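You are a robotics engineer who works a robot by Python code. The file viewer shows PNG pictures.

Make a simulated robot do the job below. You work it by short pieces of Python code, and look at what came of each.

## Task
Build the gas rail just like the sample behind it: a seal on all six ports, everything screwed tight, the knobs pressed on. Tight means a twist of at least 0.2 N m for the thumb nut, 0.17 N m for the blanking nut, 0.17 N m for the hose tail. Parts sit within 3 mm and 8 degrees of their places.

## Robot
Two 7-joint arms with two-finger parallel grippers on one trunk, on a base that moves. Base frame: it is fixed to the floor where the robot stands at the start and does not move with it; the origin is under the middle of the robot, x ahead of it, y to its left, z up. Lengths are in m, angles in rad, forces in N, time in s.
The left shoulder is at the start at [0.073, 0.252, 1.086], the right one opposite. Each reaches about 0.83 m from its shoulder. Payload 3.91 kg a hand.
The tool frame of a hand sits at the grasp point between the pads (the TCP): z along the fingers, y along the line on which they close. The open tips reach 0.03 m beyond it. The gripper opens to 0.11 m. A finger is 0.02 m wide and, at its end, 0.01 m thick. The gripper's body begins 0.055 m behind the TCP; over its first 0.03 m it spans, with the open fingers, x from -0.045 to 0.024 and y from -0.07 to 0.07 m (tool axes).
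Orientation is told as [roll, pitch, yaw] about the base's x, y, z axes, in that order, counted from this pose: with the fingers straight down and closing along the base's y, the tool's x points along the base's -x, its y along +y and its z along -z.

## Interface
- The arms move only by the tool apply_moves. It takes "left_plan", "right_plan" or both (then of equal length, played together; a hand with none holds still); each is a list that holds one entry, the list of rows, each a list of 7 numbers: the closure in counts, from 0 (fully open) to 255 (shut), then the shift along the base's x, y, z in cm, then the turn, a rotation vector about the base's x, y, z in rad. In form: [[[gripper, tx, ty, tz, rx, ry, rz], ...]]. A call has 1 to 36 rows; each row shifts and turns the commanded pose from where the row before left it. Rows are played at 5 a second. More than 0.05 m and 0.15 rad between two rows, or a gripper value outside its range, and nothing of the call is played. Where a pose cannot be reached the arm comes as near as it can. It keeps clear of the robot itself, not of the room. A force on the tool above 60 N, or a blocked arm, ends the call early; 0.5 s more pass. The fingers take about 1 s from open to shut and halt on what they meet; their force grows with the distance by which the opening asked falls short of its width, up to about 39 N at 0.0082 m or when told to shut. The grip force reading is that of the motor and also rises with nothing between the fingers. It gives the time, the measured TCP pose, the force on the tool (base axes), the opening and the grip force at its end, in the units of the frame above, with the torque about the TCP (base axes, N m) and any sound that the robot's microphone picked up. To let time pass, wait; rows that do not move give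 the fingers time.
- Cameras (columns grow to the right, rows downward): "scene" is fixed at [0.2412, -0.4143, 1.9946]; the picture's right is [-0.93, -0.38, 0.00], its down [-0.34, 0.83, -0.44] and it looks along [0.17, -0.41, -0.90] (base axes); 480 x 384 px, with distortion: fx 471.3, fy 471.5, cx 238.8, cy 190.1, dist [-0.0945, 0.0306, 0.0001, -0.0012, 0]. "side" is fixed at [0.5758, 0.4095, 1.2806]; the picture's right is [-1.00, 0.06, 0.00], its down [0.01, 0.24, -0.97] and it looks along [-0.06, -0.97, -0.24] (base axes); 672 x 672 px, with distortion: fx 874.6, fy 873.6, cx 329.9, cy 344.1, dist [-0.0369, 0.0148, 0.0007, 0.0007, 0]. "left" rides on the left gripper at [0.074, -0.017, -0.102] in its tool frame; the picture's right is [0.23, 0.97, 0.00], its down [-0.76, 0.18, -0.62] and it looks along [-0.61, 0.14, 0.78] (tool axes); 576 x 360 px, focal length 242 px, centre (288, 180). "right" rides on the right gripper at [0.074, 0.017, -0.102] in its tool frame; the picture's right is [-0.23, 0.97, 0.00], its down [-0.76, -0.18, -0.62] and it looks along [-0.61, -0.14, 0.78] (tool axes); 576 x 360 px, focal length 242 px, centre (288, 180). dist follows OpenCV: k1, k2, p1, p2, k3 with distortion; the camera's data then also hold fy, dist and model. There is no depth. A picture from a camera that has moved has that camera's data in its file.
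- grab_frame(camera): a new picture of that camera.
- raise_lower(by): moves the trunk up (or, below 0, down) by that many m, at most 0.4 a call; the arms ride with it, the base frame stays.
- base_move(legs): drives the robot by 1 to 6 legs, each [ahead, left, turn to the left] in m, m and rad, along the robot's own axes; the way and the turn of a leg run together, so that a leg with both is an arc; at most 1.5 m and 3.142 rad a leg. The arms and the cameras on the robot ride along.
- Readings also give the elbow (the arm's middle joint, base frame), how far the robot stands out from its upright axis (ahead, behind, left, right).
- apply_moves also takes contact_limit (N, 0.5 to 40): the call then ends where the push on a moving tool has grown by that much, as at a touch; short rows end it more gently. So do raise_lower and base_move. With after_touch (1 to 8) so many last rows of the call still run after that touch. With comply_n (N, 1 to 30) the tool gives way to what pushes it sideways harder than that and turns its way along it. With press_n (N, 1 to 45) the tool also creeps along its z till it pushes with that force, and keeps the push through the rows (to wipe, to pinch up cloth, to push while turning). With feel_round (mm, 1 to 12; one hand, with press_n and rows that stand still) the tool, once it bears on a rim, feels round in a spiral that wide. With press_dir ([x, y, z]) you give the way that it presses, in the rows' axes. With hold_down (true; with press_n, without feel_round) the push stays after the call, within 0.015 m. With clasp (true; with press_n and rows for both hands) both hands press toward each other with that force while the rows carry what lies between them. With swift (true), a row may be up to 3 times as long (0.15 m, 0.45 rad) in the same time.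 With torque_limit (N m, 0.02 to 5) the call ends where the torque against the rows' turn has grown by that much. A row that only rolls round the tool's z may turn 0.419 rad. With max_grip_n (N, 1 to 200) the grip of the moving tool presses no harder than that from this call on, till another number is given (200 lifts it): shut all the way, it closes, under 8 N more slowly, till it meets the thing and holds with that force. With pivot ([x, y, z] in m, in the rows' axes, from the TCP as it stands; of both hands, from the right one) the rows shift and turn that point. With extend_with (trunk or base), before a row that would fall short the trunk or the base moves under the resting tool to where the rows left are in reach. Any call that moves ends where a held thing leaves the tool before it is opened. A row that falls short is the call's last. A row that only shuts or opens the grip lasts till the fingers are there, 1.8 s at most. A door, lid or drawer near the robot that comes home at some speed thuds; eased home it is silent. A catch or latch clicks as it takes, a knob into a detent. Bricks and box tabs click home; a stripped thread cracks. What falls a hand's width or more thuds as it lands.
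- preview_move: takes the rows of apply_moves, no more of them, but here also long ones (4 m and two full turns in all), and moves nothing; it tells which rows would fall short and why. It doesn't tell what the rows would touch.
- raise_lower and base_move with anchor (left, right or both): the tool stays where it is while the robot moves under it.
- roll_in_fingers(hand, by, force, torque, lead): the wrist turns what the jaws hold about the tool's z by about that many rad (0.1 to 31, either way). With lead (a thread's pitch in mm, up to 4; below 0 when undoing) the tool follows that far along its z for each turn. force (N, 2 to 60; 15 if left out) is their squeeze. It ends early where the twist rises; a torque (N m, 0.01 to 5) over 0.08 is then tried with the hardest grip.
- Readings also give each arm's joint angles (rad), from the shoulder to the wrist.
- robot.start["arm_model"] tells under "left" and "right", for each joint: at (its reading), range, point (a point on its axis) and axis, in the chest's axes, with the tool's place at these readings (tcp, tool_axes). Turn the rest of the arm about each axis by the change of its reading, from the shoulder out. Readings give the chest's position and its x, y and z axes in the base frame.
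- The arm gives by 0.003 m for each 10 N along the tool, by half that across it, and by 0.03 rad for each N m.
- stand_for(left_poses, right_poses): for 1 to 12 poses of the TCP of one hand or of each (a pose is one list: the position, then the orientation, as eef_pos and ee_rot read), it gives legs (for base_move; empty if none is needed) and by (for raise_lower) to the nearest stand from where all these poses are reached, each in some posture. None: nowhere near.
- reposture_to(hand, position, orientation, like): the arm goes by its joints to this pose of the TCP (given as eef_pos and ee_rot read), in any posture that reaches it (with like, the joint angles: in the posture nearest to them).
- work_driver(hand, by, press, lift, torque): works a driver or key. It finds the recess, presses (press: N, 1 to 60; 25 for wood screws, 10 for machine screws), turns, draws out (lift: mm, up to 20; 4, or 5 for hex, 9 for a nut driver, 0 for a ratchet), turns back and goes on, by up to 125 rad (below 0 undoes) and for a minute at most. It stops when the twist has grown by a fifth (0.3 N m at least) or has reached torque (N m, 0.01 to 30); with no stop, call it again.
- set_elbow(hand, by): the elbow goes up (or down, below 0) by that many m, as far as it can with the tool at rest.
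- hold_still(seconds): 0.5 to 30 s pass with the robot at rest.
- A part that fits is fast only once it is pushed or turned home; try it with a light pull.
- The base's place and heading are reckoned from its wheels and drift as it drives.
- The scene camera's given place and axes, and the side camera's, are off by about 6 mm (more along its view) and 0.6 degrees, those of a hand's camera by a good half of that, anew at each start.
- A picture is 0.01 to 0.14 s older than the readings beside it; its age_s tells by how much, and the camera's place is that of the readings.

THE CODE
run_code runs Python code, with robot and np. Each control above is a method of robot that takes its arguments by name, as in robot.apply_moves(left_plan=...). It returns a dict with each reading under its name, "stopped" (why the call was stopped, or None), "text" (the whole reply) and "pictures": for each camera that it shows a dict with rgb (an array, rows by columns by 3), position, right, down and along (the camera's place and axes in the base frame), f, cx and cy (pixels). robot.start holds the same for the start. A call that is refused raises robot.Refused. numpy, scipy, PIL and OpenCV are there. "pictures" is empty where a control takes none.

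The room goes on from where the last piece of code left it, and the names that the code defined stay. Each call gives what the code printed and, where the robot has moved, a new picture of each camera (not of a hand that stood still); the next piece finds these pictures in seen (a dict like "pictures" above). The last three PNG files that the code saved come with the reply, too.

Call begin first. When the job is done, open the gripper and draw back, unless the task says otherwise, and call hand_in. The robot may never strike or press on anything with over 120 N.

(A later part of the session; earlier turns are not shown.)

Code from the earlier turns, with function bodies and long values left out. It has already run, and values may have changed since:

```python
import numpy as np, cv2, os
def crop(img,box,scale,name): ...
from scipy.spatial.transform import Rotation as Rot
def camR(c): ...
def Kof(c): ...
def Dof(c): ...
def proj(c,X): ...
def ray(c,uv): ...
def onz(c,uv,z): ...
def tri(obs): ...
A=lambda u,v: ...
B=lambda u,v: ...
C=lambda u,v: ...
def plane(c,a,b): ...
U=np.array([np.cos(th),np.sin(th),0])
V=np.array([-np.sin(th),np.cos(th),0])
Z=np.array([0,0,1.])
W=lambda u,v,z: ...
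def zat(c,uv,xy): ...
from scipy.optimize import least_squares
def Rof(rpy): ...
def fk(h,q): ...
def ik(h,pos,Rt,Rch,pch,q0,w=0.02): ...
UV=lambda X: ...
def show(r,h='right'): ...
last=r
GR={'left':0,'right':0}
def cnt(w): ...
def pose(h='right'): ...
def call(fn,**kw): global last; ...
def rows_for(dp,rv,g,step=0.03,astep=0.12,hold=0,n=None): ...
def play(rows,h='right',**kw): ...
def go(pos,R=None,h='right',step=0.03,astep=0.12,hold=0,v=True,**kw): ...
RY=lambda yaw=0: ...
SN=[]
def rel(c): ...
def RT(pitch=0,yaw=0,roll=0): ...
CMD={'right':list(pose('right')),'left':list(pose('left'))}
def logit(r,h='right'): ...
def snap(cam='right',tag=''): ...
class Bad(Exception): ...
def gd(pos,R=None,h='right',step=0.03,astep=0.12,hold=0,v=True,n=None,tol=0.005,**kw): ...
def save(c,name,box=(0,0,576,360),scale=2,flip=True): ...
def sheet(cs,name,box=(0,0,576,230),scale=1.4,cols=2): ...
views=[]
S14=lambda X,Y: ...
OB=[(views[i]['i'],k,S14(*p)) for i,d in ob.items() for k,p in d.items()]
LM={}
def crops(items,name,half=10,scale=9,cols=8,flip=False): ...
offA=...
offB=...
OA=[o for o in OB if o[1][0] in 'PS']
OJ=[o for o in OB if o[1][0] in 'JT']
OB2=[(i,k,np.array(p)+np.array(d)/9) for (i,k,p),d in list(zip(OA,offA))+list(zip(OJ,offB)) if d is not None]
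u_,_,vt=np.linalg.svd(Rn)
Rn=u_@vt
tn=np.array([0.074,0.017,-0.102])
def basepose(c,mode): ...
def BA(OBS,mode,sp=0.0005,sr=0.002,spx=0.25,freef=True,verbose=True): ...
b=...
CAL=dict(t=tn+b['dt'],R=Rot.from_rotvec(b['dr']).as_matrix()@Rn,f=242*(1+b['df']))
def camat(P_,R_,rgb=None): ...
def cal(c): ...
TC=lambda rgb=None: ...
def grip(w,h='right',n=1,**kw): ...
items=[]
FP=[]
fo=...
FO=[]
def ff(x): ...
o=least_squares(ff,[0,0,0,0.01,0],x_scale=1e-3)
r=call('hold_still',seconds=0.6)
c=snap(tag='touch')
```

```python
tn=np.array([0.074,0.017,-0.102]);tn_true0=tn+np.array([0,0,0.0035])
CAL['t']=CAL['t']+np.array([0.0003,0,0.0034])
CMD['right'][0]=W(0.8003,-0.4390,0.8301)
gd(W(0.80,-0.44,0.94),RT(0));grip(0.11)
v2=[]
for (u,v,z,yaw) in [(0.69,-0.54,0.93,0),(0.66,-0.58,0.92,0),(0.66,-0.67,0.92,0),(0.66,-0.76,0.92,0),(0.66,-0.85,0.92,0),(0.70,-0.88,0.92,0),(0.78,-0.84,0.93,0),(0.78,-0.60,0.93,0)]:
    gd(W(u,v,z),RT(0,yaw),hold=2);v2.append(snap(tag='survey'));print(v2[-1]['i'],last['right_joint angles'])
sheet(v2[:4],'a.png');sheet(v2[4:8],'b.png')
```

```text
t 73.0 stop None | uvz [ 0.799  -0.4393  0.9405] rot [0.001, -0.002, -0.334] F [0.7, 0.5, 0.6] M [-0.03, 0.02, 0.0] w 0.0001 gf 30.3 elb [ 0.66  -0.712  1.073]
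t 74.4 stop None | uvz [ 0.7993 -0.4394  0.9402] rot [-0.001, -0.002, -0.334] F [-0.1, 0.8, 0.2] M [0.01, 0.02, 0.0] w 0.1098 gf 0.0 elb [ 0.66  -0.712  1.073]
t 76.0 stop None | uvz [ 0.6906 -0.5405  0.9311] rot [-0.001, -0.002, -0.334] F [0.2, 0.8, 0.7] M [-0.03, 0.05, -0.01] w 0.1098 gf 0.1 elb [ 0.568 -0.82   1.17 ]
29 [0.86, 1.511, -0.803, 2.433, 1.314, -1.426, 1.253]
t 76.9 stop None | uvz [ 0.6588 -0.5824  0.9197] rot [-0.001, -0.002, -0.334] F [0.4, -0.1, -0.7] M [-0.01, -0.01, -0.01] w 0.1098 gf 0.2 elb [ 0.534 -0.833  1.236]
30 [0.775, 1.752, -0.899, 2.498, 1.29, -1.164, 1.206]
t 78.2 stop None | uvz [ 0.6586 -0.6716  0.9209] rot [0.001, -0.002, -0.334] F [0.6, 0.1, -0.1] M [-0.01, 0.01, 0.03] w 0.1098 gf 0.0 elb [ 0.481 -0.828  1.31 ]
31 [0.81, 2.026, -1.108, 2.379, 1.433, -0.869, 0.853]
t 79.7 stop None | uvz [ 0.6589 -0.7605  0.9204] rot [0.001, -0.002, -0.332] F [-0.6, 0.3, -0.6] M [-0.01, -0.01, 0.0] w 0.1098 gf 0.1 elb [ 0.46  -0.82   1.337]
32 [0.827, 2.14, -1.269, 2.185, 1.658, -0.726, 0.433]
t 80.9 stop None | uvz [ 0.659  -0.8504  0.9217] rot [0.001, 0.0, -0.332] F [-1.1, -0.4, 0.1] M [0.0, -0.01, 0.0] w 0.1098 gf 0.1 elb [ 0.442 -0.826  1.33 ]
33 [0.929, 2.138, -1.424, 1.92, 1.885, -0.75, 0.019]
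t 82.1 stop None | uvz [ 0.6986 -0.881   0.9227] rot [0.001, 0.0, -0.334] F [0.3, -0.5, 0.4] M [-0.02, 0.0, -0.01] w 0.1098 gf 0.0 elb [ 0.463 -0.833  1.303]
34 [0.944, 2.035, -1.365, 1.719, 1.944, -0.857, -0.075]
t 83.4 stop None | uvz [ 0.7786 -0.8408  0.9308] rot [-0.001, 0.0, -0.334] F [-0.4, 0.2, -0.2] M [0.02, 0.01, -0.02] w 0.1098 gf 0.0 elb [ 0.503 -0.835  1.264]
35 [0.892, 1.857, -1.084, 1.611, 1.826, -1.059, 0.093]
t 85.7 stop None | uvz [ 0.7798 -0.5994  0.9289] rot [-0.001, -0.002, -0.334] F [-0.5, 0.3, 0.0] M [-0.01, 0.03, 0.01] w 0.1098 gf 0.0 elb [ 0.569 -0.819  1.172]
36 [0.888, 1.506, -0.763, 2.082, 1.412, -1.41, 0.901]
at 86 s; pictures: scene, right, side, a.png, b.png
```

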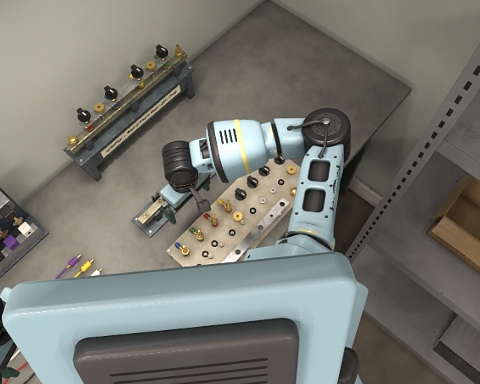

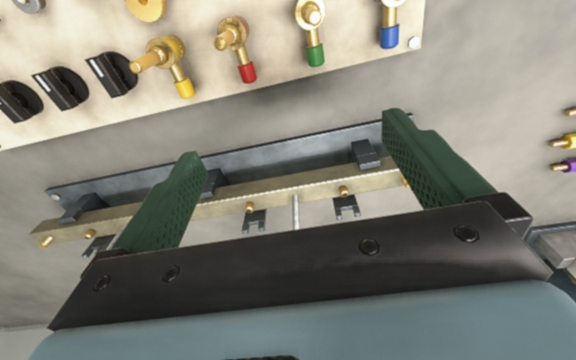

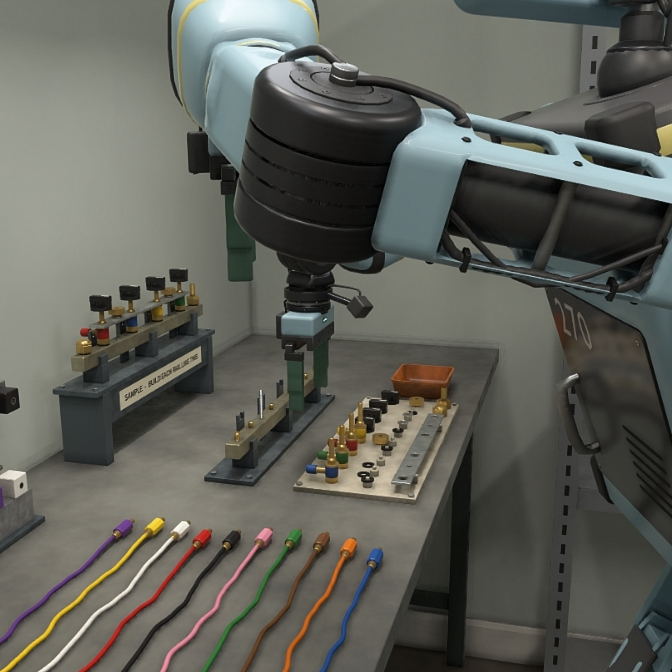

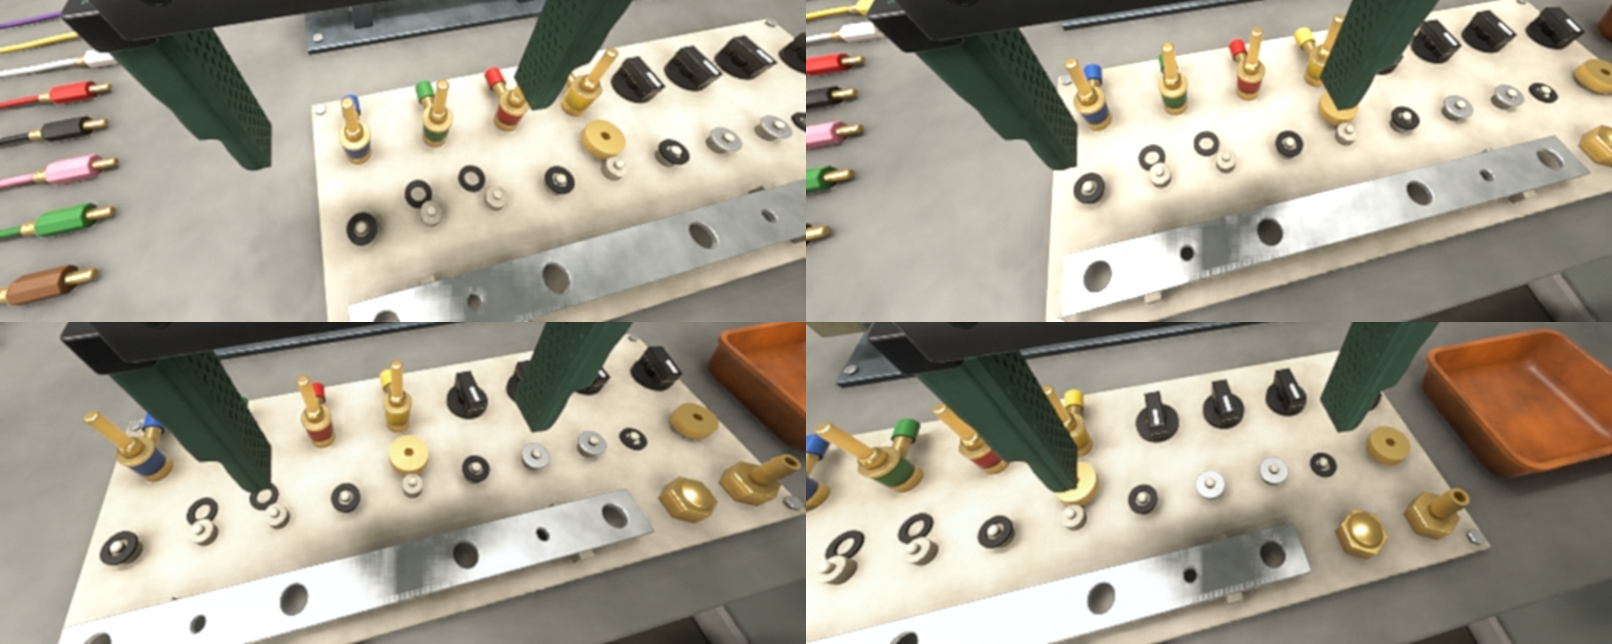

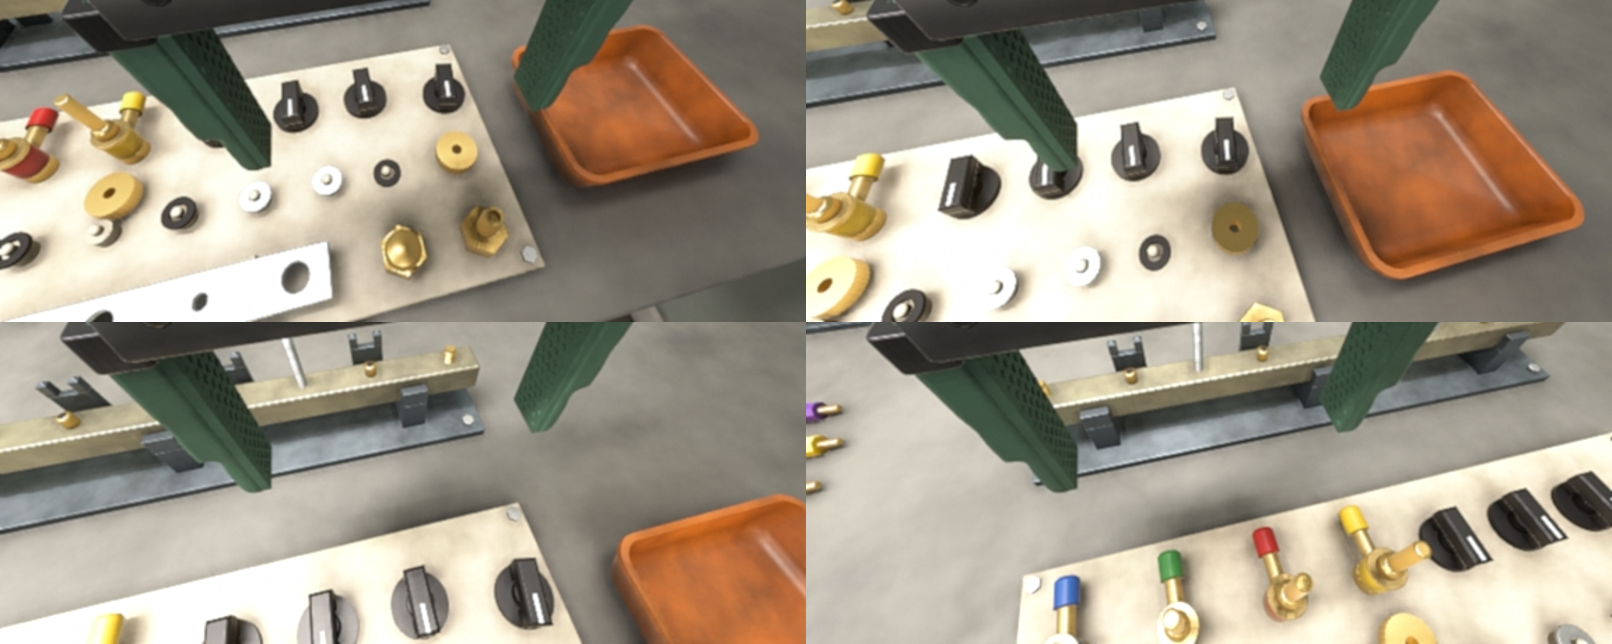

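```python
tb={'R1':{29:(362,228),30:(1089,187),31:(119,547),23:(1143,626)},
'R2':{29:(418,192),30:(1152,157),31:(202,511),32:(845,544),22:(225,623),23:(1207,580)},
'R3':{29:(471,178),30:(1206,143),32:(915,527),22:(292,603),23:(1264,562)},
'R4':{29:(560,179),30:(1289,143),31:(346,497),32:(996,531),22:(384,609),23:(1357,566)},
'R5':{29:(674,151),30:(1405,117),31:(476,468),32:(1143,499),33:(179,212),22:(525,571),21:(1163,297)},
'R6':{30:(1543,92),31:(633,439),32:(1323,464),33:(387,173),34:(1155,252),21:(1359,244),22:(691,528)},
'W1':{30:(1458,107),31:(535,456),32:(1210,484),33:(255,196),34:(998,288),21:(1237,276),22:(588,554)},
'W2':{30:(1508,96),31:(591,443),32:(1274,471),33:(327,181),34:(1082,266),21:(1306,257),22:(648,537)},
'N1':{29:(605,135),31:(409,452),33:(110,192),34:(825,286),21:(1085,273),22:(450,551),23:(1407,515)},
'N2':{31:(696,419),32:(1390,442),33:(457,149),34:(1234,228),21:(1434,220),22:(763,507),20:(485,305)},
'E2':{29:(431,211),30:(1159,172),31:(201,529)},'E3':{29:(497,196),30:(1226,158),31:(275,513),32:(918,548)},'E5':{29:(620,165),30:(1348,130),31:(413,483),32:(1072,514),33:(99,231)},
'Vb':{29:(348,103),30:(1071,64),31:(91,415),22:(103,540),23:(1127,496)},
'Vg':{29:(443,85),30:(1168,47),32:(823,428),22:(226,512),23:(1231,470),36:(1175,622)},
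'Vr':{30:(1257,33),31:(304,381),32:(939,409),22:(340,487),23:(1326,451),21:(935,211),36:(1303,580)},
'Vy':{29:(613,52),31:(397,366),33:(61,100),22:(441,464),23:(1414,431),21:(1056,185),36:(1423,548)},
'HT':{31:(789,462),32:(1459,496),33:(492,216)},
'H2':{29:(556,277),30:(1270,232),31:(294,599)},'H3':{29:(703,235),30:(1419,192),31:(465,555),32:(1101,597)},'H4':{30:(1550,157),31:(615,515),32:(1273,554),33:(295,277)},
'h1':{29:(475,300),30:(1187,253),31:(198,623)},'h2':{29:(769,215),30:(1487,175),31:(543,534),32:(1190,575),33:(200,301)}}
extra={'Jnl':{29:(318,37),32:(851,374)},'Tfl':{29:(320,109),36:(1032,583)},'Tfr':{33:(445,49),34:(1229,94),35:(514,513)},'Jnr':{34:(1202,27),35:(468,420),36:(1533,368)}}
OB3=list(OB2)
for k,d in list(tb.items())+list(extra.items()):
    for i,p in d.items(): OB3.append((i,k,np.array(S14(*p))))
    if k in tb: LM[k]=tri([(cal(SN[i]),S14(*p)) for i,p in d.items()])[0]
b=BA(OB3,'avg',spx=0.3,sp=0.0004,sr=0.0015)
dz=0.0035-b['dt'][2]
CAL=dict(t=tn+b['dt']+[0,0,dz],R=Rot.from_rotvec(b['dr']).as_matrix()@Rn,f=242*(1+b['df']))
for k,X in b['X'].items(): LM[k]=X-[0,0,dz];print(k,UV(LM[k]))
CV={}
for j,i in enumerate(b['ids']):
    CV[i]=camat(b['bP'][j]+b['dv'][j,:3],Rot.from_rotvec(b['dv'][j,3:]).as_matrix()@b['bR'][j],SN[i]['rgb'])
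o=least_squares(ff,[0,0,0,0.01,0],x_scale=1e-3);print(CAL['t'],o.x*1000,o.fun.round(2))
def circ(X,r,dz=0,n=24,R=np.eye(3)):
    a=np.linspace(0,2*np.pi,n,endpoint=False);return np.array(X)+np.c_[r*np.cos(a),r*np.sin(a),np.full(n,dz)]@R.T
it=[]
for k,ids in [('R1',(29,31)),('R2',(29,32)),('R3',(29,32)),('R4',(29,32)),('R5',(31,33)),('R6',(31,34)),('W1',(31,34)),('W2',(31,34)),('E3',(29,32))]:
    for i in ids: it.append((CV[i],proj(CV[i],LM[k]),f'{k} {i}',[proj(CV[i],circ(LM[k],0.008)),proj(CV[i],circ(LM[k],0.004,n=12))]))
crops(it,'a.png',half=20,scale=6,cols=6,flip=True)
```

```text
avg cost 198.3 px rms 0.348 dt [-0.5496  0.8502  0.1564] +- [0.6039 0.4403 2.9995] dr [-0.5218  1.9481 -1.7963] df -0.0022 dev [0.2905 0.2209 0.2856 0.9127 0.4611 0.6366]
E2 [ 0.6711 -0.5533  0.8162]
E3 [ 0.6707 -0.5957  0.8162]
E5 [ 0.67  -0.68   0.818]
H2 [ 0.6221 -0.6065  0.8233]
H3 [ 0.6221 -0.6965  0.8237]
H4 [ 0.6219 -0.7864  0.8246]
HT [ 0.622  -0.8859  0.8463]
Jfl [ 0.8909 -0.4977  0.8119]
Jfr [ 0.8908 -0.9063  0.8103]
Jnl [ 0.837  -0.4977  0.8119]
Jnr [ 0.8364 -0.9059  0.8106]
N1 [ 0.6899 -0.6819  0.8212]
N2 [ 0.6695 -0.8871  0.8213]
P0 [ 0.8589 -0.5118  0.8699]
P1 [ 0.8591 -0.5669  0.8676]
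P2 [ 0.859  -0.657   0.8675]
P3 [ 0.8588 -0.7469  0.8676]
P4 [ 0.8586 -0.837   0.8675]
P5 [ 0.8585 -0.8918  0.8688]
R1 [ 0.6704 -0.5115  0.8185]
R2 [ 0.6852 -0.5497  0.8103]
R3 [ 0.6866 -0.5863  0.8101]
R4 [ 0.6704 -0.6378  0.818 ]
R5 [ 0.67   -0.7217  0.8184]
R6 [ 0.6695 -0.842   0.8099]
S0 [ 0.8586 -0.6118  0.9029]
S1 [ 0.8585 -0.7919  0.9023]
Tfl [ 0.7624 -0.4934  0.8116]
Tfr [ 0.7619 -0.9099  0.8107]
Vb [ 0.721  -0.517   0.8723]
Vg [ 0.7213 -0.5718  0.8721]
Vr [ 0.7221 -0.6265  0.8709]
Vy [ 0.7218 -0.6816  0.8716]
W1 [ 0.6699 -0.7635  0.8174]
W2 [ 0.6698 -0.8052  0.8173]
h1 [ 0.6224 -0.5616  0.8238]
h2 [ 0.622  -0.7417  0.8239]
[ 0.0735  0.0179 -0.0985] [0.4706 0.0476 0.4856 9.7418 1.1742] [ 1.06  0.38 -1.2   0.77 -0.4  -0.93 -0.15 -0.15  0.87 -0.17 -0.49 -0.18  0.21 -0.01  0.06  0.16  0.17  0.2 ]
at 86 s; pictures: a.png
```

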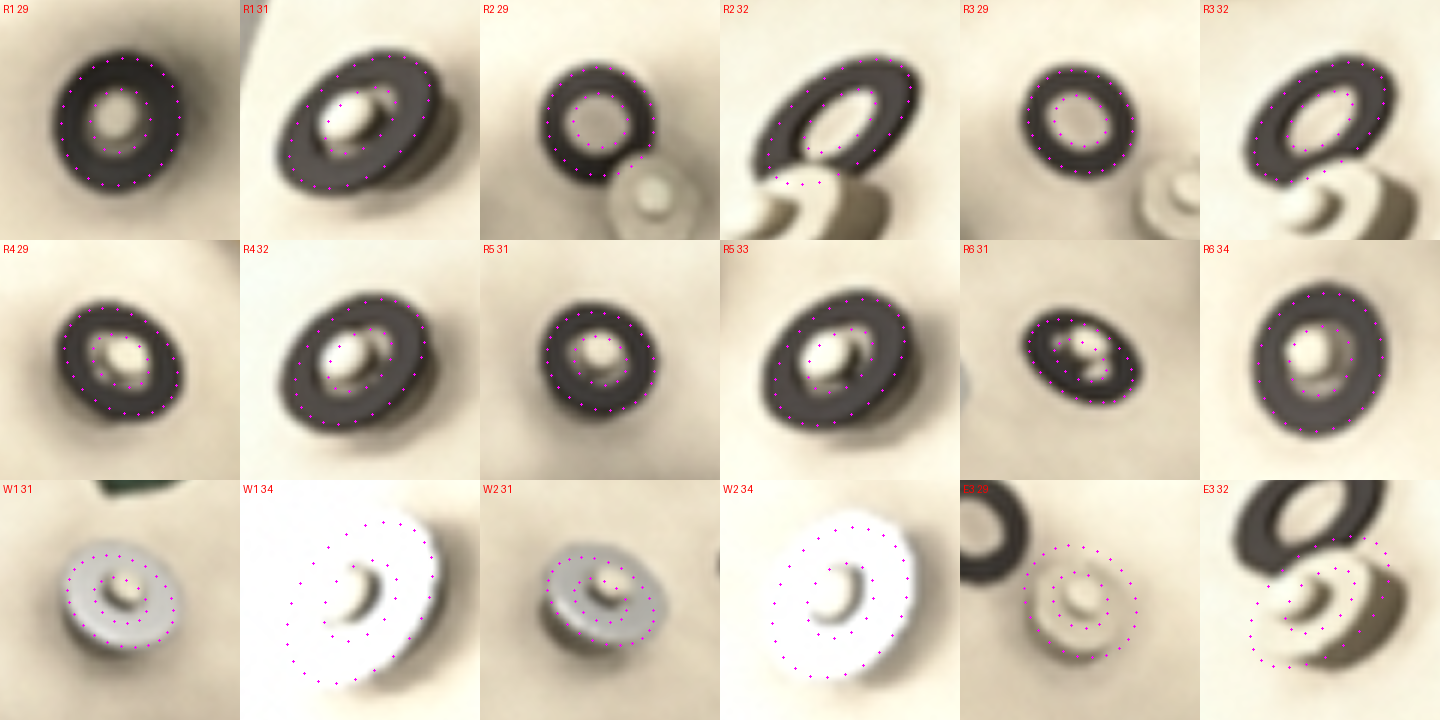

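```python
from scipy.ndimage import map_coordinates
def gray(c): return c['rgb'].astype(float).mean(2)
def ring_outer(c,X,r=0.0088,zc=-0.0012):
    # centre of dark ring from outer silhouette, rays in image
    g=gray(c);p0=proj(c,X);P_=proj(c,circ(X,r,zc,n=48));pts=[]
    for q in P_:
        d=(q-p0);L=np.linalg.norm(d);d/=L;t=np.arange(L-3,L+3.01,0.1)
        prof=map_coordinates(g,[p0[1]+t*d[1],p0[0]+t*d[0]],order=1,mode='nearest')
        lo,hi=prof[:8].mean(),prof[-8:].mean()
        if hi-lo<50: continue
        k=np.argmax(prof>(lo+hi)/2);pts.append(p0+t[k]*d)
    return np.array(pts)
def sil_res(c,X,r,h,pts):
    # distance (px) of image points to the outline of a cylinder with top centre X
    hull=cv2.convexHull(np.r_[proj(c,circ(X,r,0,n=72)),proj(c,circ(X,r,-h,n=72))].astype(np.float32)).reshape(-1,2).astype(float)
    a=hull;bb=np.roll(hull,-1,0);e=bb-a;nn=np.c_[e[:,1],-e[:,0]];nn/=np.linalg.norm(nn,axis=1)[:,None]+1e-12
    if ((a.mean(0)-a)*nn).sum(1).mean()>0: nn=-nn
    return (np.einsum('pkj,kj->pk',pts[:,None]-a[None],nn)).max(1)
OB4=list(OB2);fits={}
for k in ['R1','R2','R3','R4','R5','R6']:
    ids=list(tb[k]);pts={i:ring_outer(CV[i],LM[k]) for i in ids}
    def f(x): return np.concatenate([sil_res(CV[i],LM[k]+x[:3],x[3],0.0025,pts[i]) for i in ids])
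    o=least_squares(f,[0,0,0,0.0087],x_scale=1e-3,diff_step=None,loss='cauchy',f_scale=0.3,jac='3-point') if False else least_squares(lambda y:f(y*1e-3+[0,0,0,0.0087]-0.01),np.full(4,10.),diff_step=0.005,loss='cauchy',f_scale=0.3)
    x=o.x*1e-3+[0,0,0,0.0087]-0.01
    print(k,UV(LM[k]+x[:3]),x[3]*2000,np.median(abs(o.fun)));LM[k]=LM[k]+x[:3]
    for i in ids:
        o2=least_squares(lambda y:sil_res(CV[i],LM[k]+np.r_[y*1e-3-0.01,0],x[3],0.0025,pts[i]),np.full(2,10.),diff_step=0.005,loss='cauchy',f_scale=0.3)
        OB4.append((i,k,proj(CV[i],LM[k]+np.r_[o2.x*1e-3-0.01,0])))
for k,d in extra.items():
    for i,p in d.items(): OB4.append((i,k,np.array(S14(*p))))
b=BA(OB4,'avg',spx=0.15,sp=0.0004,sr=0.0015)
dz=0.0038-b['dt'][2]
CAL=dict(t=tn+b['dt']+[0,0,dz],R=Rot.from_rotvec(b['dr']).as_matrix()@Rn,f=242*(1+b['df']))
for k,X in b['X'].items(): LM[k]=X-[0,0,dz];print(k,UV(LM[k]))
for j,i in enumerate(b['ids']):
    CV[i]=camat(b['bP'][j]+b['dv'][j,:3],Rot.from_rotvec(b['dv'][j,3:]).as_matrix()@b['bR'][j],SN[i]['rgb'])
for k,d in tb.items():
    if k[0]!='R': LM[k]=tri([(CV[i],S14(*p)) for i,p in d.items()])[0];print(k,UV(LM[k]))
o=least_squares(ff,[0,0,0,0.01,0],x_scale=1e-3);print(CAL['t'],o.x*1000)
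it=[]
for k,ids in [('P0',(14,15,16,17)),('P1',(14,15,16,17)),('P4',(12,13,18,19))]:
    for i in ids:
        X=LM[k];B0=np.array([X[0],X[1],0.860])
        edges=[B0+U*a+V*t for a in(-.01,.01) for t in np.linspace(-.02,.02,15)]
        it.append((CV[i],proj(CV[i],B0+U*0.005+Z*.005),f'{k} {i}',[proj(CV[i],circ(B0,0.004,n=16)),proj(CV[i],circ(X,0.004,0 if k=='P0' else -0.002,n=16)),proj(CV[i],edges)]))
crops(it,'a.png',half=28,scale=7,cols=4,flip=True)
```

```text
R1 [ 0.6704 -0.5116  0.8192] 17.77383172921299 0.1489175753594446
R2 [ 0.685  -0.5494  0.8108] 17.26465079222807 0.14037789043401508
R3 [ 0.6866 -0.5863  0.8109] 17.340943049942787 0.10662021950341241
R4 [ 0.6702 -0.6375  0.8191] 17.64138442784653 0.11207330924106773
R5 [ 0.6701 -0.7216  0.8192] 17.61940027613058 0.11388538533953084
R6 [ 0.6696 -0.8419  0.811 ] 17.308773499520374 0.13171011787306486
avg cost 111.2 px rms 0.228 dt [-0.6171  0.94    0.0235] +- [0.498  0.4031 2.9971] dr [-1.2379  2.0731 -1.6459] df -0.0016 dev [0.3159 0.2629 0.3162 0.7484 1.0582 0.5404]
Jfl [ 0.8909 -0.4976  0.8114]
Jfr [ 0.8908 -0.9062  0.8099]
Jnl [ 0.837  -0.4977  0.8114]
Jnr [ 0.8365 -0.9058  0.8102]
P0 [ 0.8589 -0.5117  0.8694]
P1 [ 0.8592 -0.5668  0.8672]
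P2 [ 0.8591 -0.657   0.8671]
P3 [ 0.8589 -0.7469  0.8672]
P4 [ 0.8587 -0.8369  0.8671]
P5 [ 0.8586 -0.8917  0.8684]
R1 [ 0.6702 -0.5115  0.8191]
R2 [ 0.6849 -0.5494  0.8104]
R3 [ 0.6866 -0.5862  0.8105]
R4 [ 0.6701 -0.6374  0.8187]
R5 [ 0.67   -0.7214  0.8187]
R6 [ 0.6694 -0.8417  0.8106]
S0 [ 0.8587 -0.6118  0.9025]
S1 [ 0.8586 -0.7918  0.9019]
Tfl [ 0.7623 -0.4935  0.8109]
Tfr [ 0.7619 -0.9098  0.8102]
W1 [ 0.6697 -0.7632  0.817 ]
W2 [ 0.6696 -0.805   0.8168]
N1 [ 0.6897 -0.6817  0.8209]
N2 [ 0.6695 -0.8872  0.8202]
E2 [ 0.671  -0.5532  0.816 ]
E3 [ 0.6705 -0.5955  0.8161]
E5 [ 0.6699 -0.6798  0.8176]
Vb [ 0.7211 -0.5169  0.8718]
Vg [ 0.7212 -0.5718  0.8719]
Vr [ 0.7219 -0.6265  0.8706]
Vy [ 0.7217 -0.6816  0.8711]
HT [ 0.6218 -0.8861  0.8449]
H2 [ 0.622  -0.6063  0.8232]
H3 [ 0.622  -0.6962  0.8234]
H4 [ 0.6218 -0.7862  0.8241]
h1 [ 0.6223 -0.5615  0.8238]
h2 [ 0.6219 -0.7415  0.8234]
[ 0.0734  0.0179 -0.0982] [ 0.4943 -0.0307  0.0659  9.7394  1.1748]
at 86 s; pictures: a.png
```

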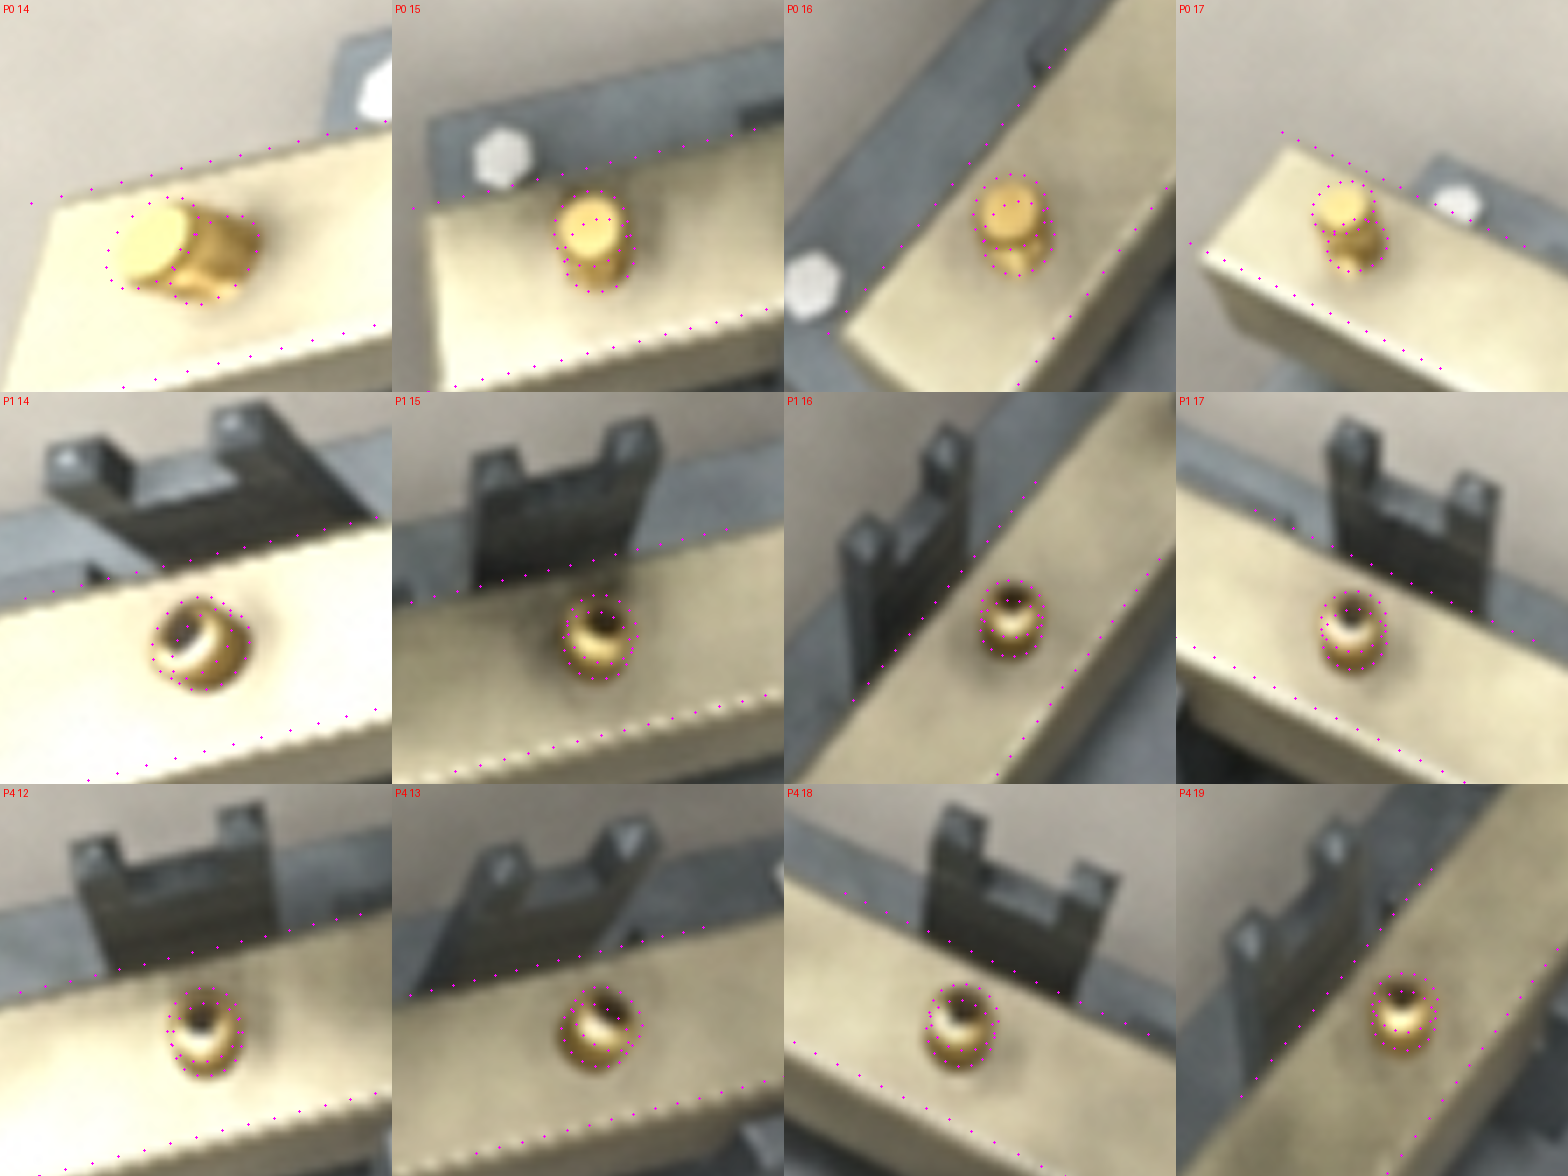

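```python
def touch(z_to,lim=2.5,step=0.0008,v=True):
    p=CMD['right'][0].copy();p0=p.copy();p[2]=z_to
    r=gd(p,step=step,contact_limit=lim,v=False)
    if r['stopped']:
        CMD['right'][0][:2]=p0[:2]
    return r
def rest(t=0.6):
    r=call('hold_still',seconds=t);logit(r);print('rest',UV(np.array(r['right_eef_pos'])),r['right_ee_rot'],'Fmean',UV(np.array(r['right_mean force'])).round(2),'M',r['right_moment'],'w',r['right_grip_width'],'gf',r['right_grip_force']);return r
def up(z,**kw):
    p=CMD['right'][0].copy();p[2]=z;return gd(p,**kw)
up(0.96);grip(0.0)
gd(W(0.859,-0.702,0.96));up(0.897,hold=2)
touch(0.883);rest()
up(0.95)
gd(W(0.745,-0.72,0.95),v=False)
gd(W(0.694,-0.785,0.95));up(0.846,hold=2)
c=snap();save(c,'a.png',(150,30,430,230),4)
touch(0.833);rest()
up(0.93)
```

```text
t 86.4 stop None | uvz [ 0.7785 -0.5996  0.9605] rot [-0.001, 0.0, -0.334] F [-0.3, 0.3, -0.1] M [0.01, -0.03, 0.0] w 0.1098 gf 0.1 elb [ 0.568 -0.82   1.185]
t 87.5 stop None | uvz [ 0.7788 -0.5998  0.9603] rot [-0.001, 0.0, -0.334] F [0.7, -0.1, -0.3] M [0.02, -0.01, -0.01] w 0.0 gf 29.9 elb [ 0.568 -0.82   1.185]
t 88.9 stop None | uvz [ 0.8582 -0.7011  0.96  ] rot [0.002, 0.003, -0.332] F [0.1, -0.6, 0.6] M [-0.01, 0.0, -0.02] w 0.0 gf 30.9 elb [ 0.571 -0.816  1.171]
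t 90.0 stop None | uvz [ 0.859  -0.7     0.8972] rot [0.0, 0.001, -0.334] F [0.4, 0.1, 0.8] M [-0.01, -0.03, 0.02] w 0.0 gf 30.3 elb [ 0.58  -0.81   1.153]
t 93.5 stop stopped in row 15 (right hand): the force on the tool changed by as much as was asked; the commanded pose now lies on the row's line, as far along as the tool got | uvz [ 0.8586 -0.7031  0.8873] rot [-0.001, 0.0, -0.334] F [0.5, 0.7, -0.7] M [-0.03, 0.03, -0.02] w 0.0 gf 30.8 elb [ 0.581 -0.81   1.152]
rest [ 0.8587 -0.703   0.8873] [-0.001, 0.0, -0.336] Fmean [0.2  0.57 0.13] M [-0.01, 0.0, -0.01] w 0.0 gf 30.4
t 95.1 stop None | uvz [ 0.859  -0.7022  0.9512] rot [0.0, -0.002, -0.334] F [0.7, 0.4, -0.1] M [-0.01, 0.01, -0.03] w 0.0 gf 30.1 elb [ 0.573 -0.816  1.174]
t 97.6 stop None | uvz [ 0.6918 -0.7846  0.9505] rot [0.0, -0.002, -0.336] F [-0.5, 0.3, 0.4] M [0.01, -0.01, 0.03] w 0.0 gf 29.8 elb [ 0.45  -0.828  1.323]
t 99.0 stop None | uvz [ 0.6925 -0.7846  0.8478] rot [0.0, 0.0, -0.336] F [0.9, -1.3, 0.5] M [0.0, -0.01, 0.02] w 0.0 gf 30.5 elb [ 0.497 -0.835  1.269]
t 102.2 stop stopped in row 14 (right hand): the force on the tool changed by as much as was asked; the commanded pose now lies on the row's line, as far along as the tool got | uvz [ 0.6943 -0.7858  0.8393] rot [-0.001, 0.0, -0.336] F [0.6, 0.2, 0.6] M [0.0, -0.01, 0.03] w 0.0 gf 30.7 elb [ 0.5   -0.837  1.262]
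rest [ 0.6944 -0.7857  0.8393] [-0.001, 0.0, -0.336] Fmean [-0.05 -0.35  0.33] M [-0.03, -0.03, 0.0] w 0.0 gf 29.9
t 104.1 stop None | uvz [ 0.6927 -0.786   0.9294] rot [-0.001, 0.0, -0.334] F [-1.0, 0.3, -0.3] M [0.05, 0.0, 0.01] w 0.0 gf 30.3 elb [ 0.464 -0.827  1.319]
at 104 s; pictures: scene, right, side, a.png
```

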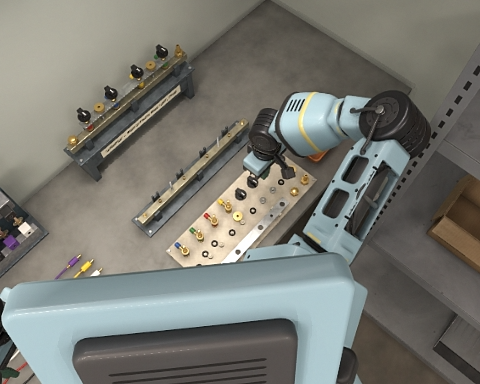

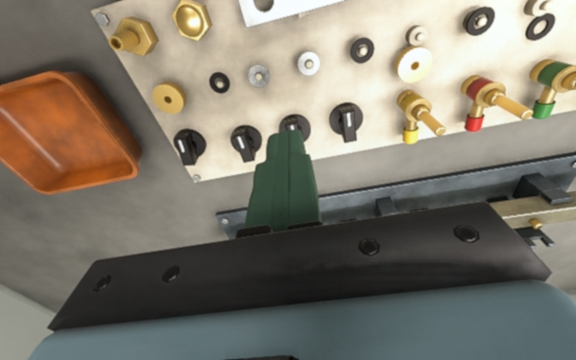

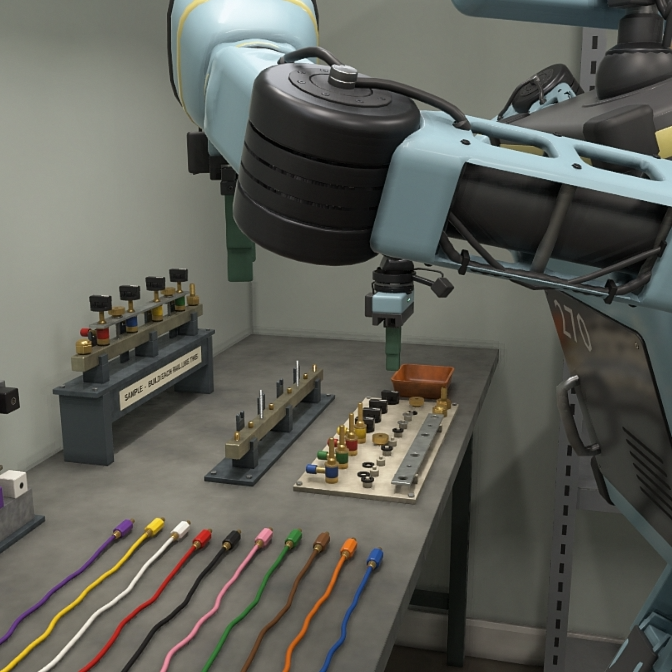

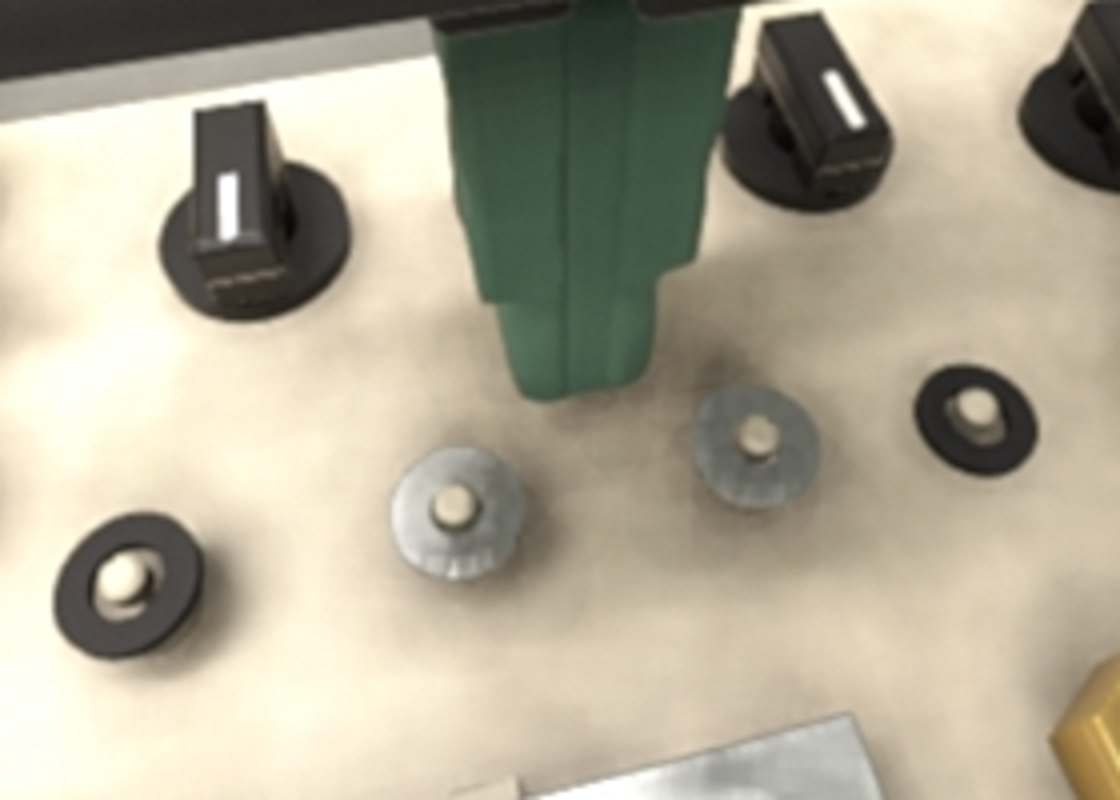

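```python
ZT=0.808;ZR=0.858
def look(tag=''):
    c=snap(tag=tag);return cal(c)
def ringfit(c,X,r=0.00875,h=0.0025,free_z=False):
    X=np.array(X,float)
    for it in range(3):
        pts=ring_outer(c,X,r)
        o=least_squares(lambda y:sil_res(c,X+np.r_[y*1e-3-0.01,0],r,h,pts),np.full(2,10.),diff_step=0.005,loss='cauchy',f_scale=0.3)
        X=X+np.r_[o.x*1e-3-0.01,0]
    return X,len(pts),np.median(abs(o.fun))
def zoom(c,X,name,polys=[],half=45,scale=8):
    crops([(c,proj(c,X),'',[proj(c,p) for p in polys])],name,half=half,scale=scale,cols=1,flip=True)
def xy(X,z): return np.array([X[0],X[1],z])
GR['right']=cnt(0.032)
X=LM['R5'];gd(xy(X,0.93));gd(xy(X,0.86),hold=2)
c=look();X2,n,e=ringfit(c,X);print(UV(X2),UV(X2-X)*1000,n,e,'tool',UV(c['P']),UV(X2-c['P'])*1000)
zoom(c,X2,'a.png',[circ(X2,.00875),circ(X2,.0045)])
```

```text
t 105.3 stop None | uvz [ 0.6687 -0.7234  0.9288] rot [-0.001, 0.0, -0.334] F [0.1, -0.8, 0.1] M [0.02, 0.0, -0.04] w 0.0318 gf 0.2 elb [ 0.463 -0.824  1.322]
t 106.5 stop None | uvz [ 0.6686 -0.724   0.858 ] rot [0.0, 0.0, -0.334] F [-0.9, 0.0, 0.0] M [-0.05, -0.02, -0.02] w 0.0318 gf 0.1 elb [ 0.497 -0.834  1.28 ]
[ 0.6706 -0.7212  0.8187] [0.6228 0.26   0.    ] 48 0.047571821685016044 tool [ 0.6689 -0.7231  0.8587] [  1.7377   1.9697 -39.9668]
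at 106 s; pictures: scene, right, side, a.png
```

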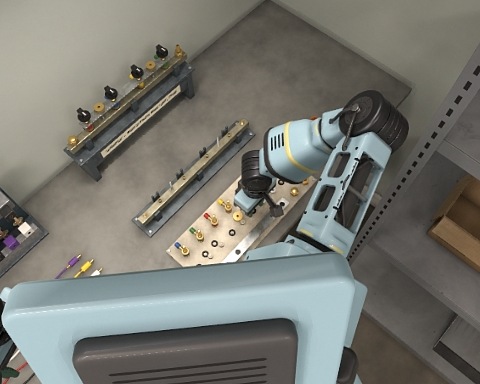

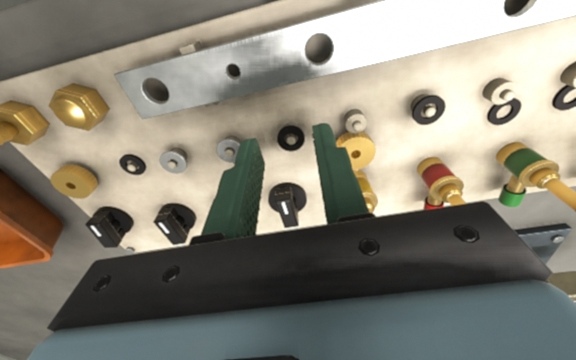

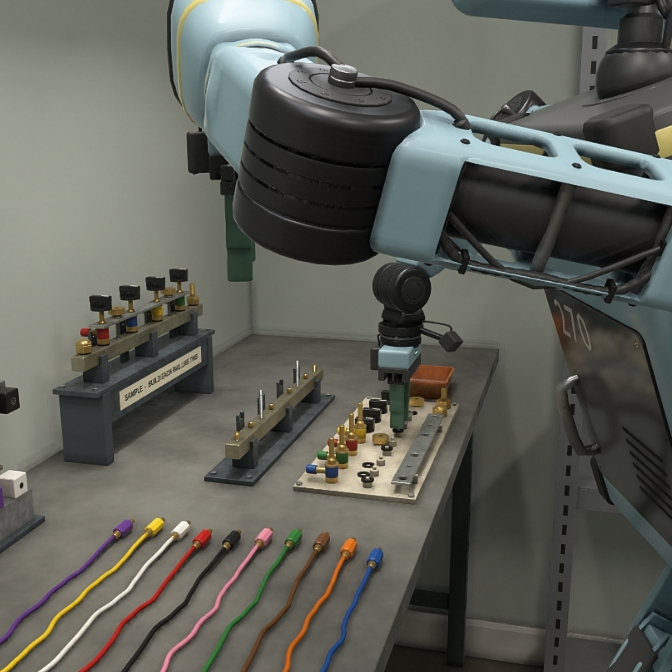

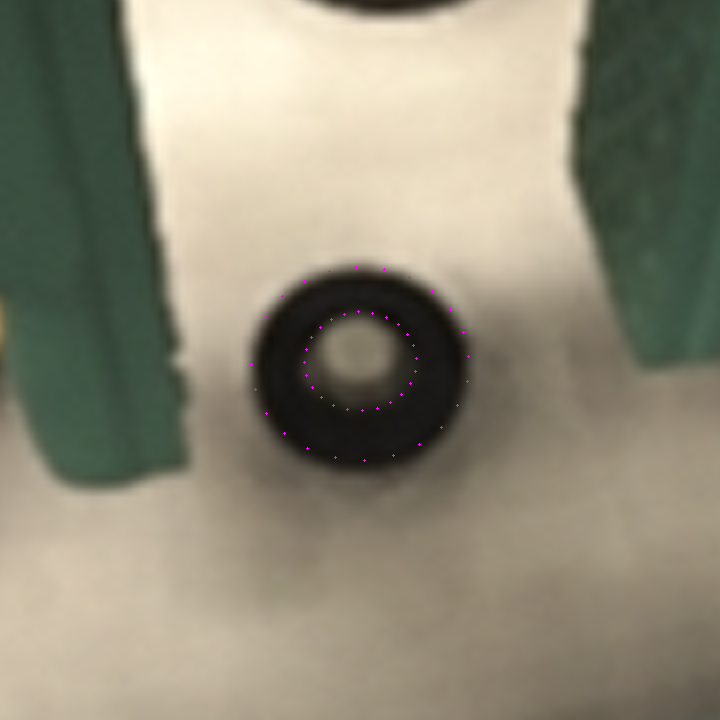

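```python
def nudge(d,hold=2,**kw): return gd(CMD['right'][0]+np.array(d),hold=hold,**kw)
def sync(c,X_meas,X_true):
    # re-anchor the dead-reckoned pose with a landmark seen by the camera
    P_=c['P']+(X_true-X_meas); CMD['right'][0]=np.array([P_[0],P_[1],CMD['right'][0][2]]); 
sync(c,X2,X)
for k in range(3):
    gd(xy(X,0.86),hold=2)
    c=look();X2,n,e=ringfit(c,X);print(UV(X2-X)*1000,n,e,'rel',UV(X2-c['P'])*1000);sync(c,X2,X)
for d in (U*0.001,V*0.001,-U*0.001,-V*0.001,U*0.0004,-U*0.0004):
    nudge(d,v=False);c=look();X2,n,e=ringfit(c,X);print(UV(d)*1000,'rel',UV(X2-c['P'])*1000,UV(c['P']),last['right_ee_rot'])
```

```text
t 107.1 stop None | uvz [ 0.67   -0.7208  0.8595] rot [-0.001, 0.0, -0.334] F [-0.2, -0.3, 0.1] M [-0.02, 0.02, 0.03] w 0.0318 gf 0.1 elb [ 0.498 -0.836  1.278]
[-0.2304  0.1653  0.    ] 48 0.062378385073879536 rel [ -0.4072  -0.0502 -40.5275]
t 107.8 stop None | uvz [ 0.6687 -0.7209  0.8601] rot [0.0, 0.0, -0.334] F [0.2, -0.4, 1.2] M [0.0, -0.01, 0.01] w 0.0318 gf 0.1 elb [ 0.498 -0.836  1.278]
[-0.0581 -0.6391  0.    ] 48 0.05430388287636667 rel [  0.3923  -0.9041 -40.7603]
t 108.5 stop None | uvz [ 0.6715 -0.7219  0.8586] rot [-0.001, 0.0, -0.334] F [-0.6, 0.0, -0.2] M [0.02, 0.03, 0.0] w 0.0318 gf 0.3 elb [ 0.498 -0.836  1.278]
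[ 0.3613 -0.5954  0.    ] 48 0.08050164063586451 rel [ -0.382   -0.0802 -40.5954]
[ 1. -0.  0.] rel [ -2.2182  -0.3398 -40.1299] [ 0.672  -0.7214  0.8589] [-0.001, 0.0, -0.334]
[-0.  1.  0.] rel [ -1.5616  -1.1488 -40.2026] [ 0.6716 -0.7211  0.859 ] [-0.001, 0.0, -0.334]
[-1.  0. -0.] rel [ -0.8481  -1.8618 -40.2246] [ 0.6706 -0.7197  0.859 ] [-0.001, 0.0, -0.334]
[ 0. -1. -0.] rel [ -1.4132  -1.0476 -40.4977] [ 0.6713 -0.721   0.8592] [-0.001, 0.0, -0.334]
[ 0.4 -0.   0. ] rel [ -1.3764  -1.1628 -40.4612] [ 0.6714 -0.721   0.8592] [-0.001, 0.0, -0.334]
[-0.4  0.  -0. ] rel [ -1.3868  -1.1618 -40.4612] [ 0.6713 -0.721   0.8592] [-0.001, 0.0, -0.334]
at 113 s; pictures: scene, right, side
```

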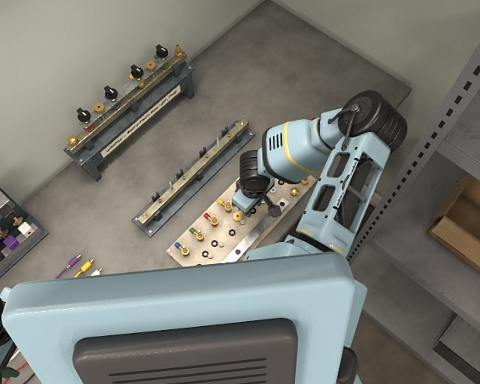

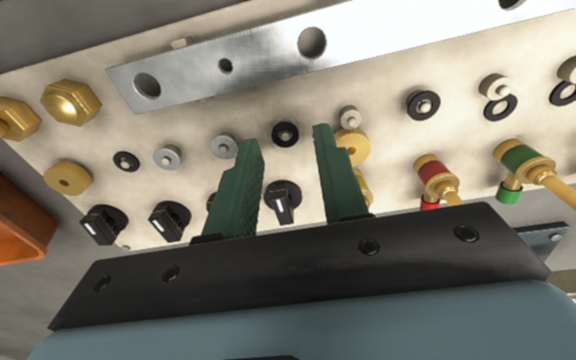

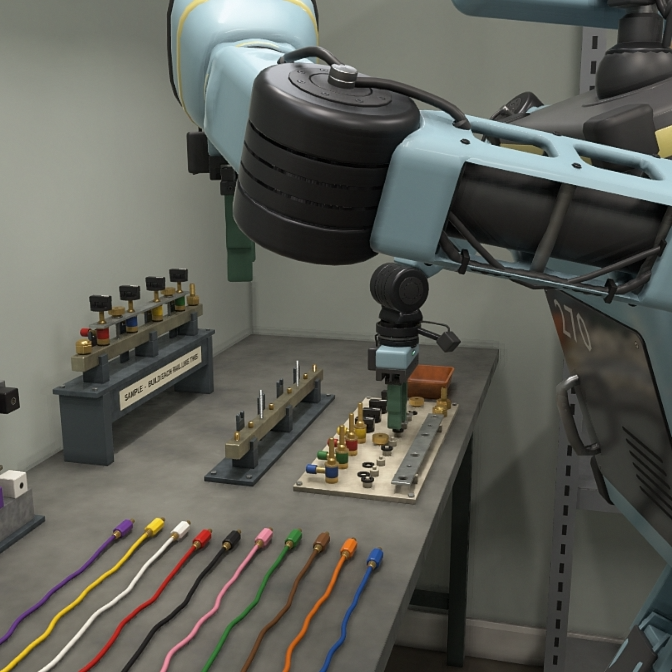

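```python
sync(c,X2,X)
gd(xy(X,0.8455),step=0.005,hold=2)
c=look();X2,n,e=ringfit(c,X);print('rel',UV(X2-c['P'])*1000,n,e)
grip(0.0,max_grip_n=8,n=2)
c1=look()
up(0.862,step=0.003);up(0.90,hold=2)
c2=look()
t=TC(c2['rgb']);Xr=np.array([0,0,0.0268])
crops([(c,proj(t,Xr),'open'),(c1,proj(t,Xr),'shut'),(t,proj(t,Xr),'lift',[proj(t,circ(Xr,.00875)),proj(t,circ(Xr,.0045))])],'a.png',half=30,scale=8,cols=3,flip=True)
```

```text
t 113.8 stop None | uvz [ 0.6687 -0.7227  0.8442] rot [-0.001, 0.0, -0.334] F [0.0, 0.2, -0.4] M [0.01, 0.01, 0.0] w 0.0318 gf 0.0 elb [ 0.505 -0.835  1.268]
rel [  0.7563   0.7646 -25.6229] 29 0.05519218690206689
t 115.4 stop None | uvz [ 0.6687 -0.7227  0.8443] rot [-0.001, 0.0, -0.334] F [0.4, -0.2, 0.5] M [-0.03, -0.01, -0.03] w 0.0168 gf 10.3 elb [ 0.505 -0.835  1.268]
t 116.9 stop None | uvz [ 0.6682 -0.7224  0.8602] rot [-0.001, 0.0, -0.334] F [0.5, -0.3, -0.3] M [-0.01, 0.0, 0.02] w 0.0168 gf 10.6 elb [ 0.496 -0.833  1.281]
t 117.8 stop None | uvz [ 0.6697 -0.7232  0.8986] rot [-0.001, 0.0, -0.334] F [-0.4, 0.0, 0.6] M [-0.02, 0.02, -0.02] w 0.0168 gf 10.2 elb [ 0.478 -0.828  1.303]
at 118 s; pictures: scene, right, side, a.png
```

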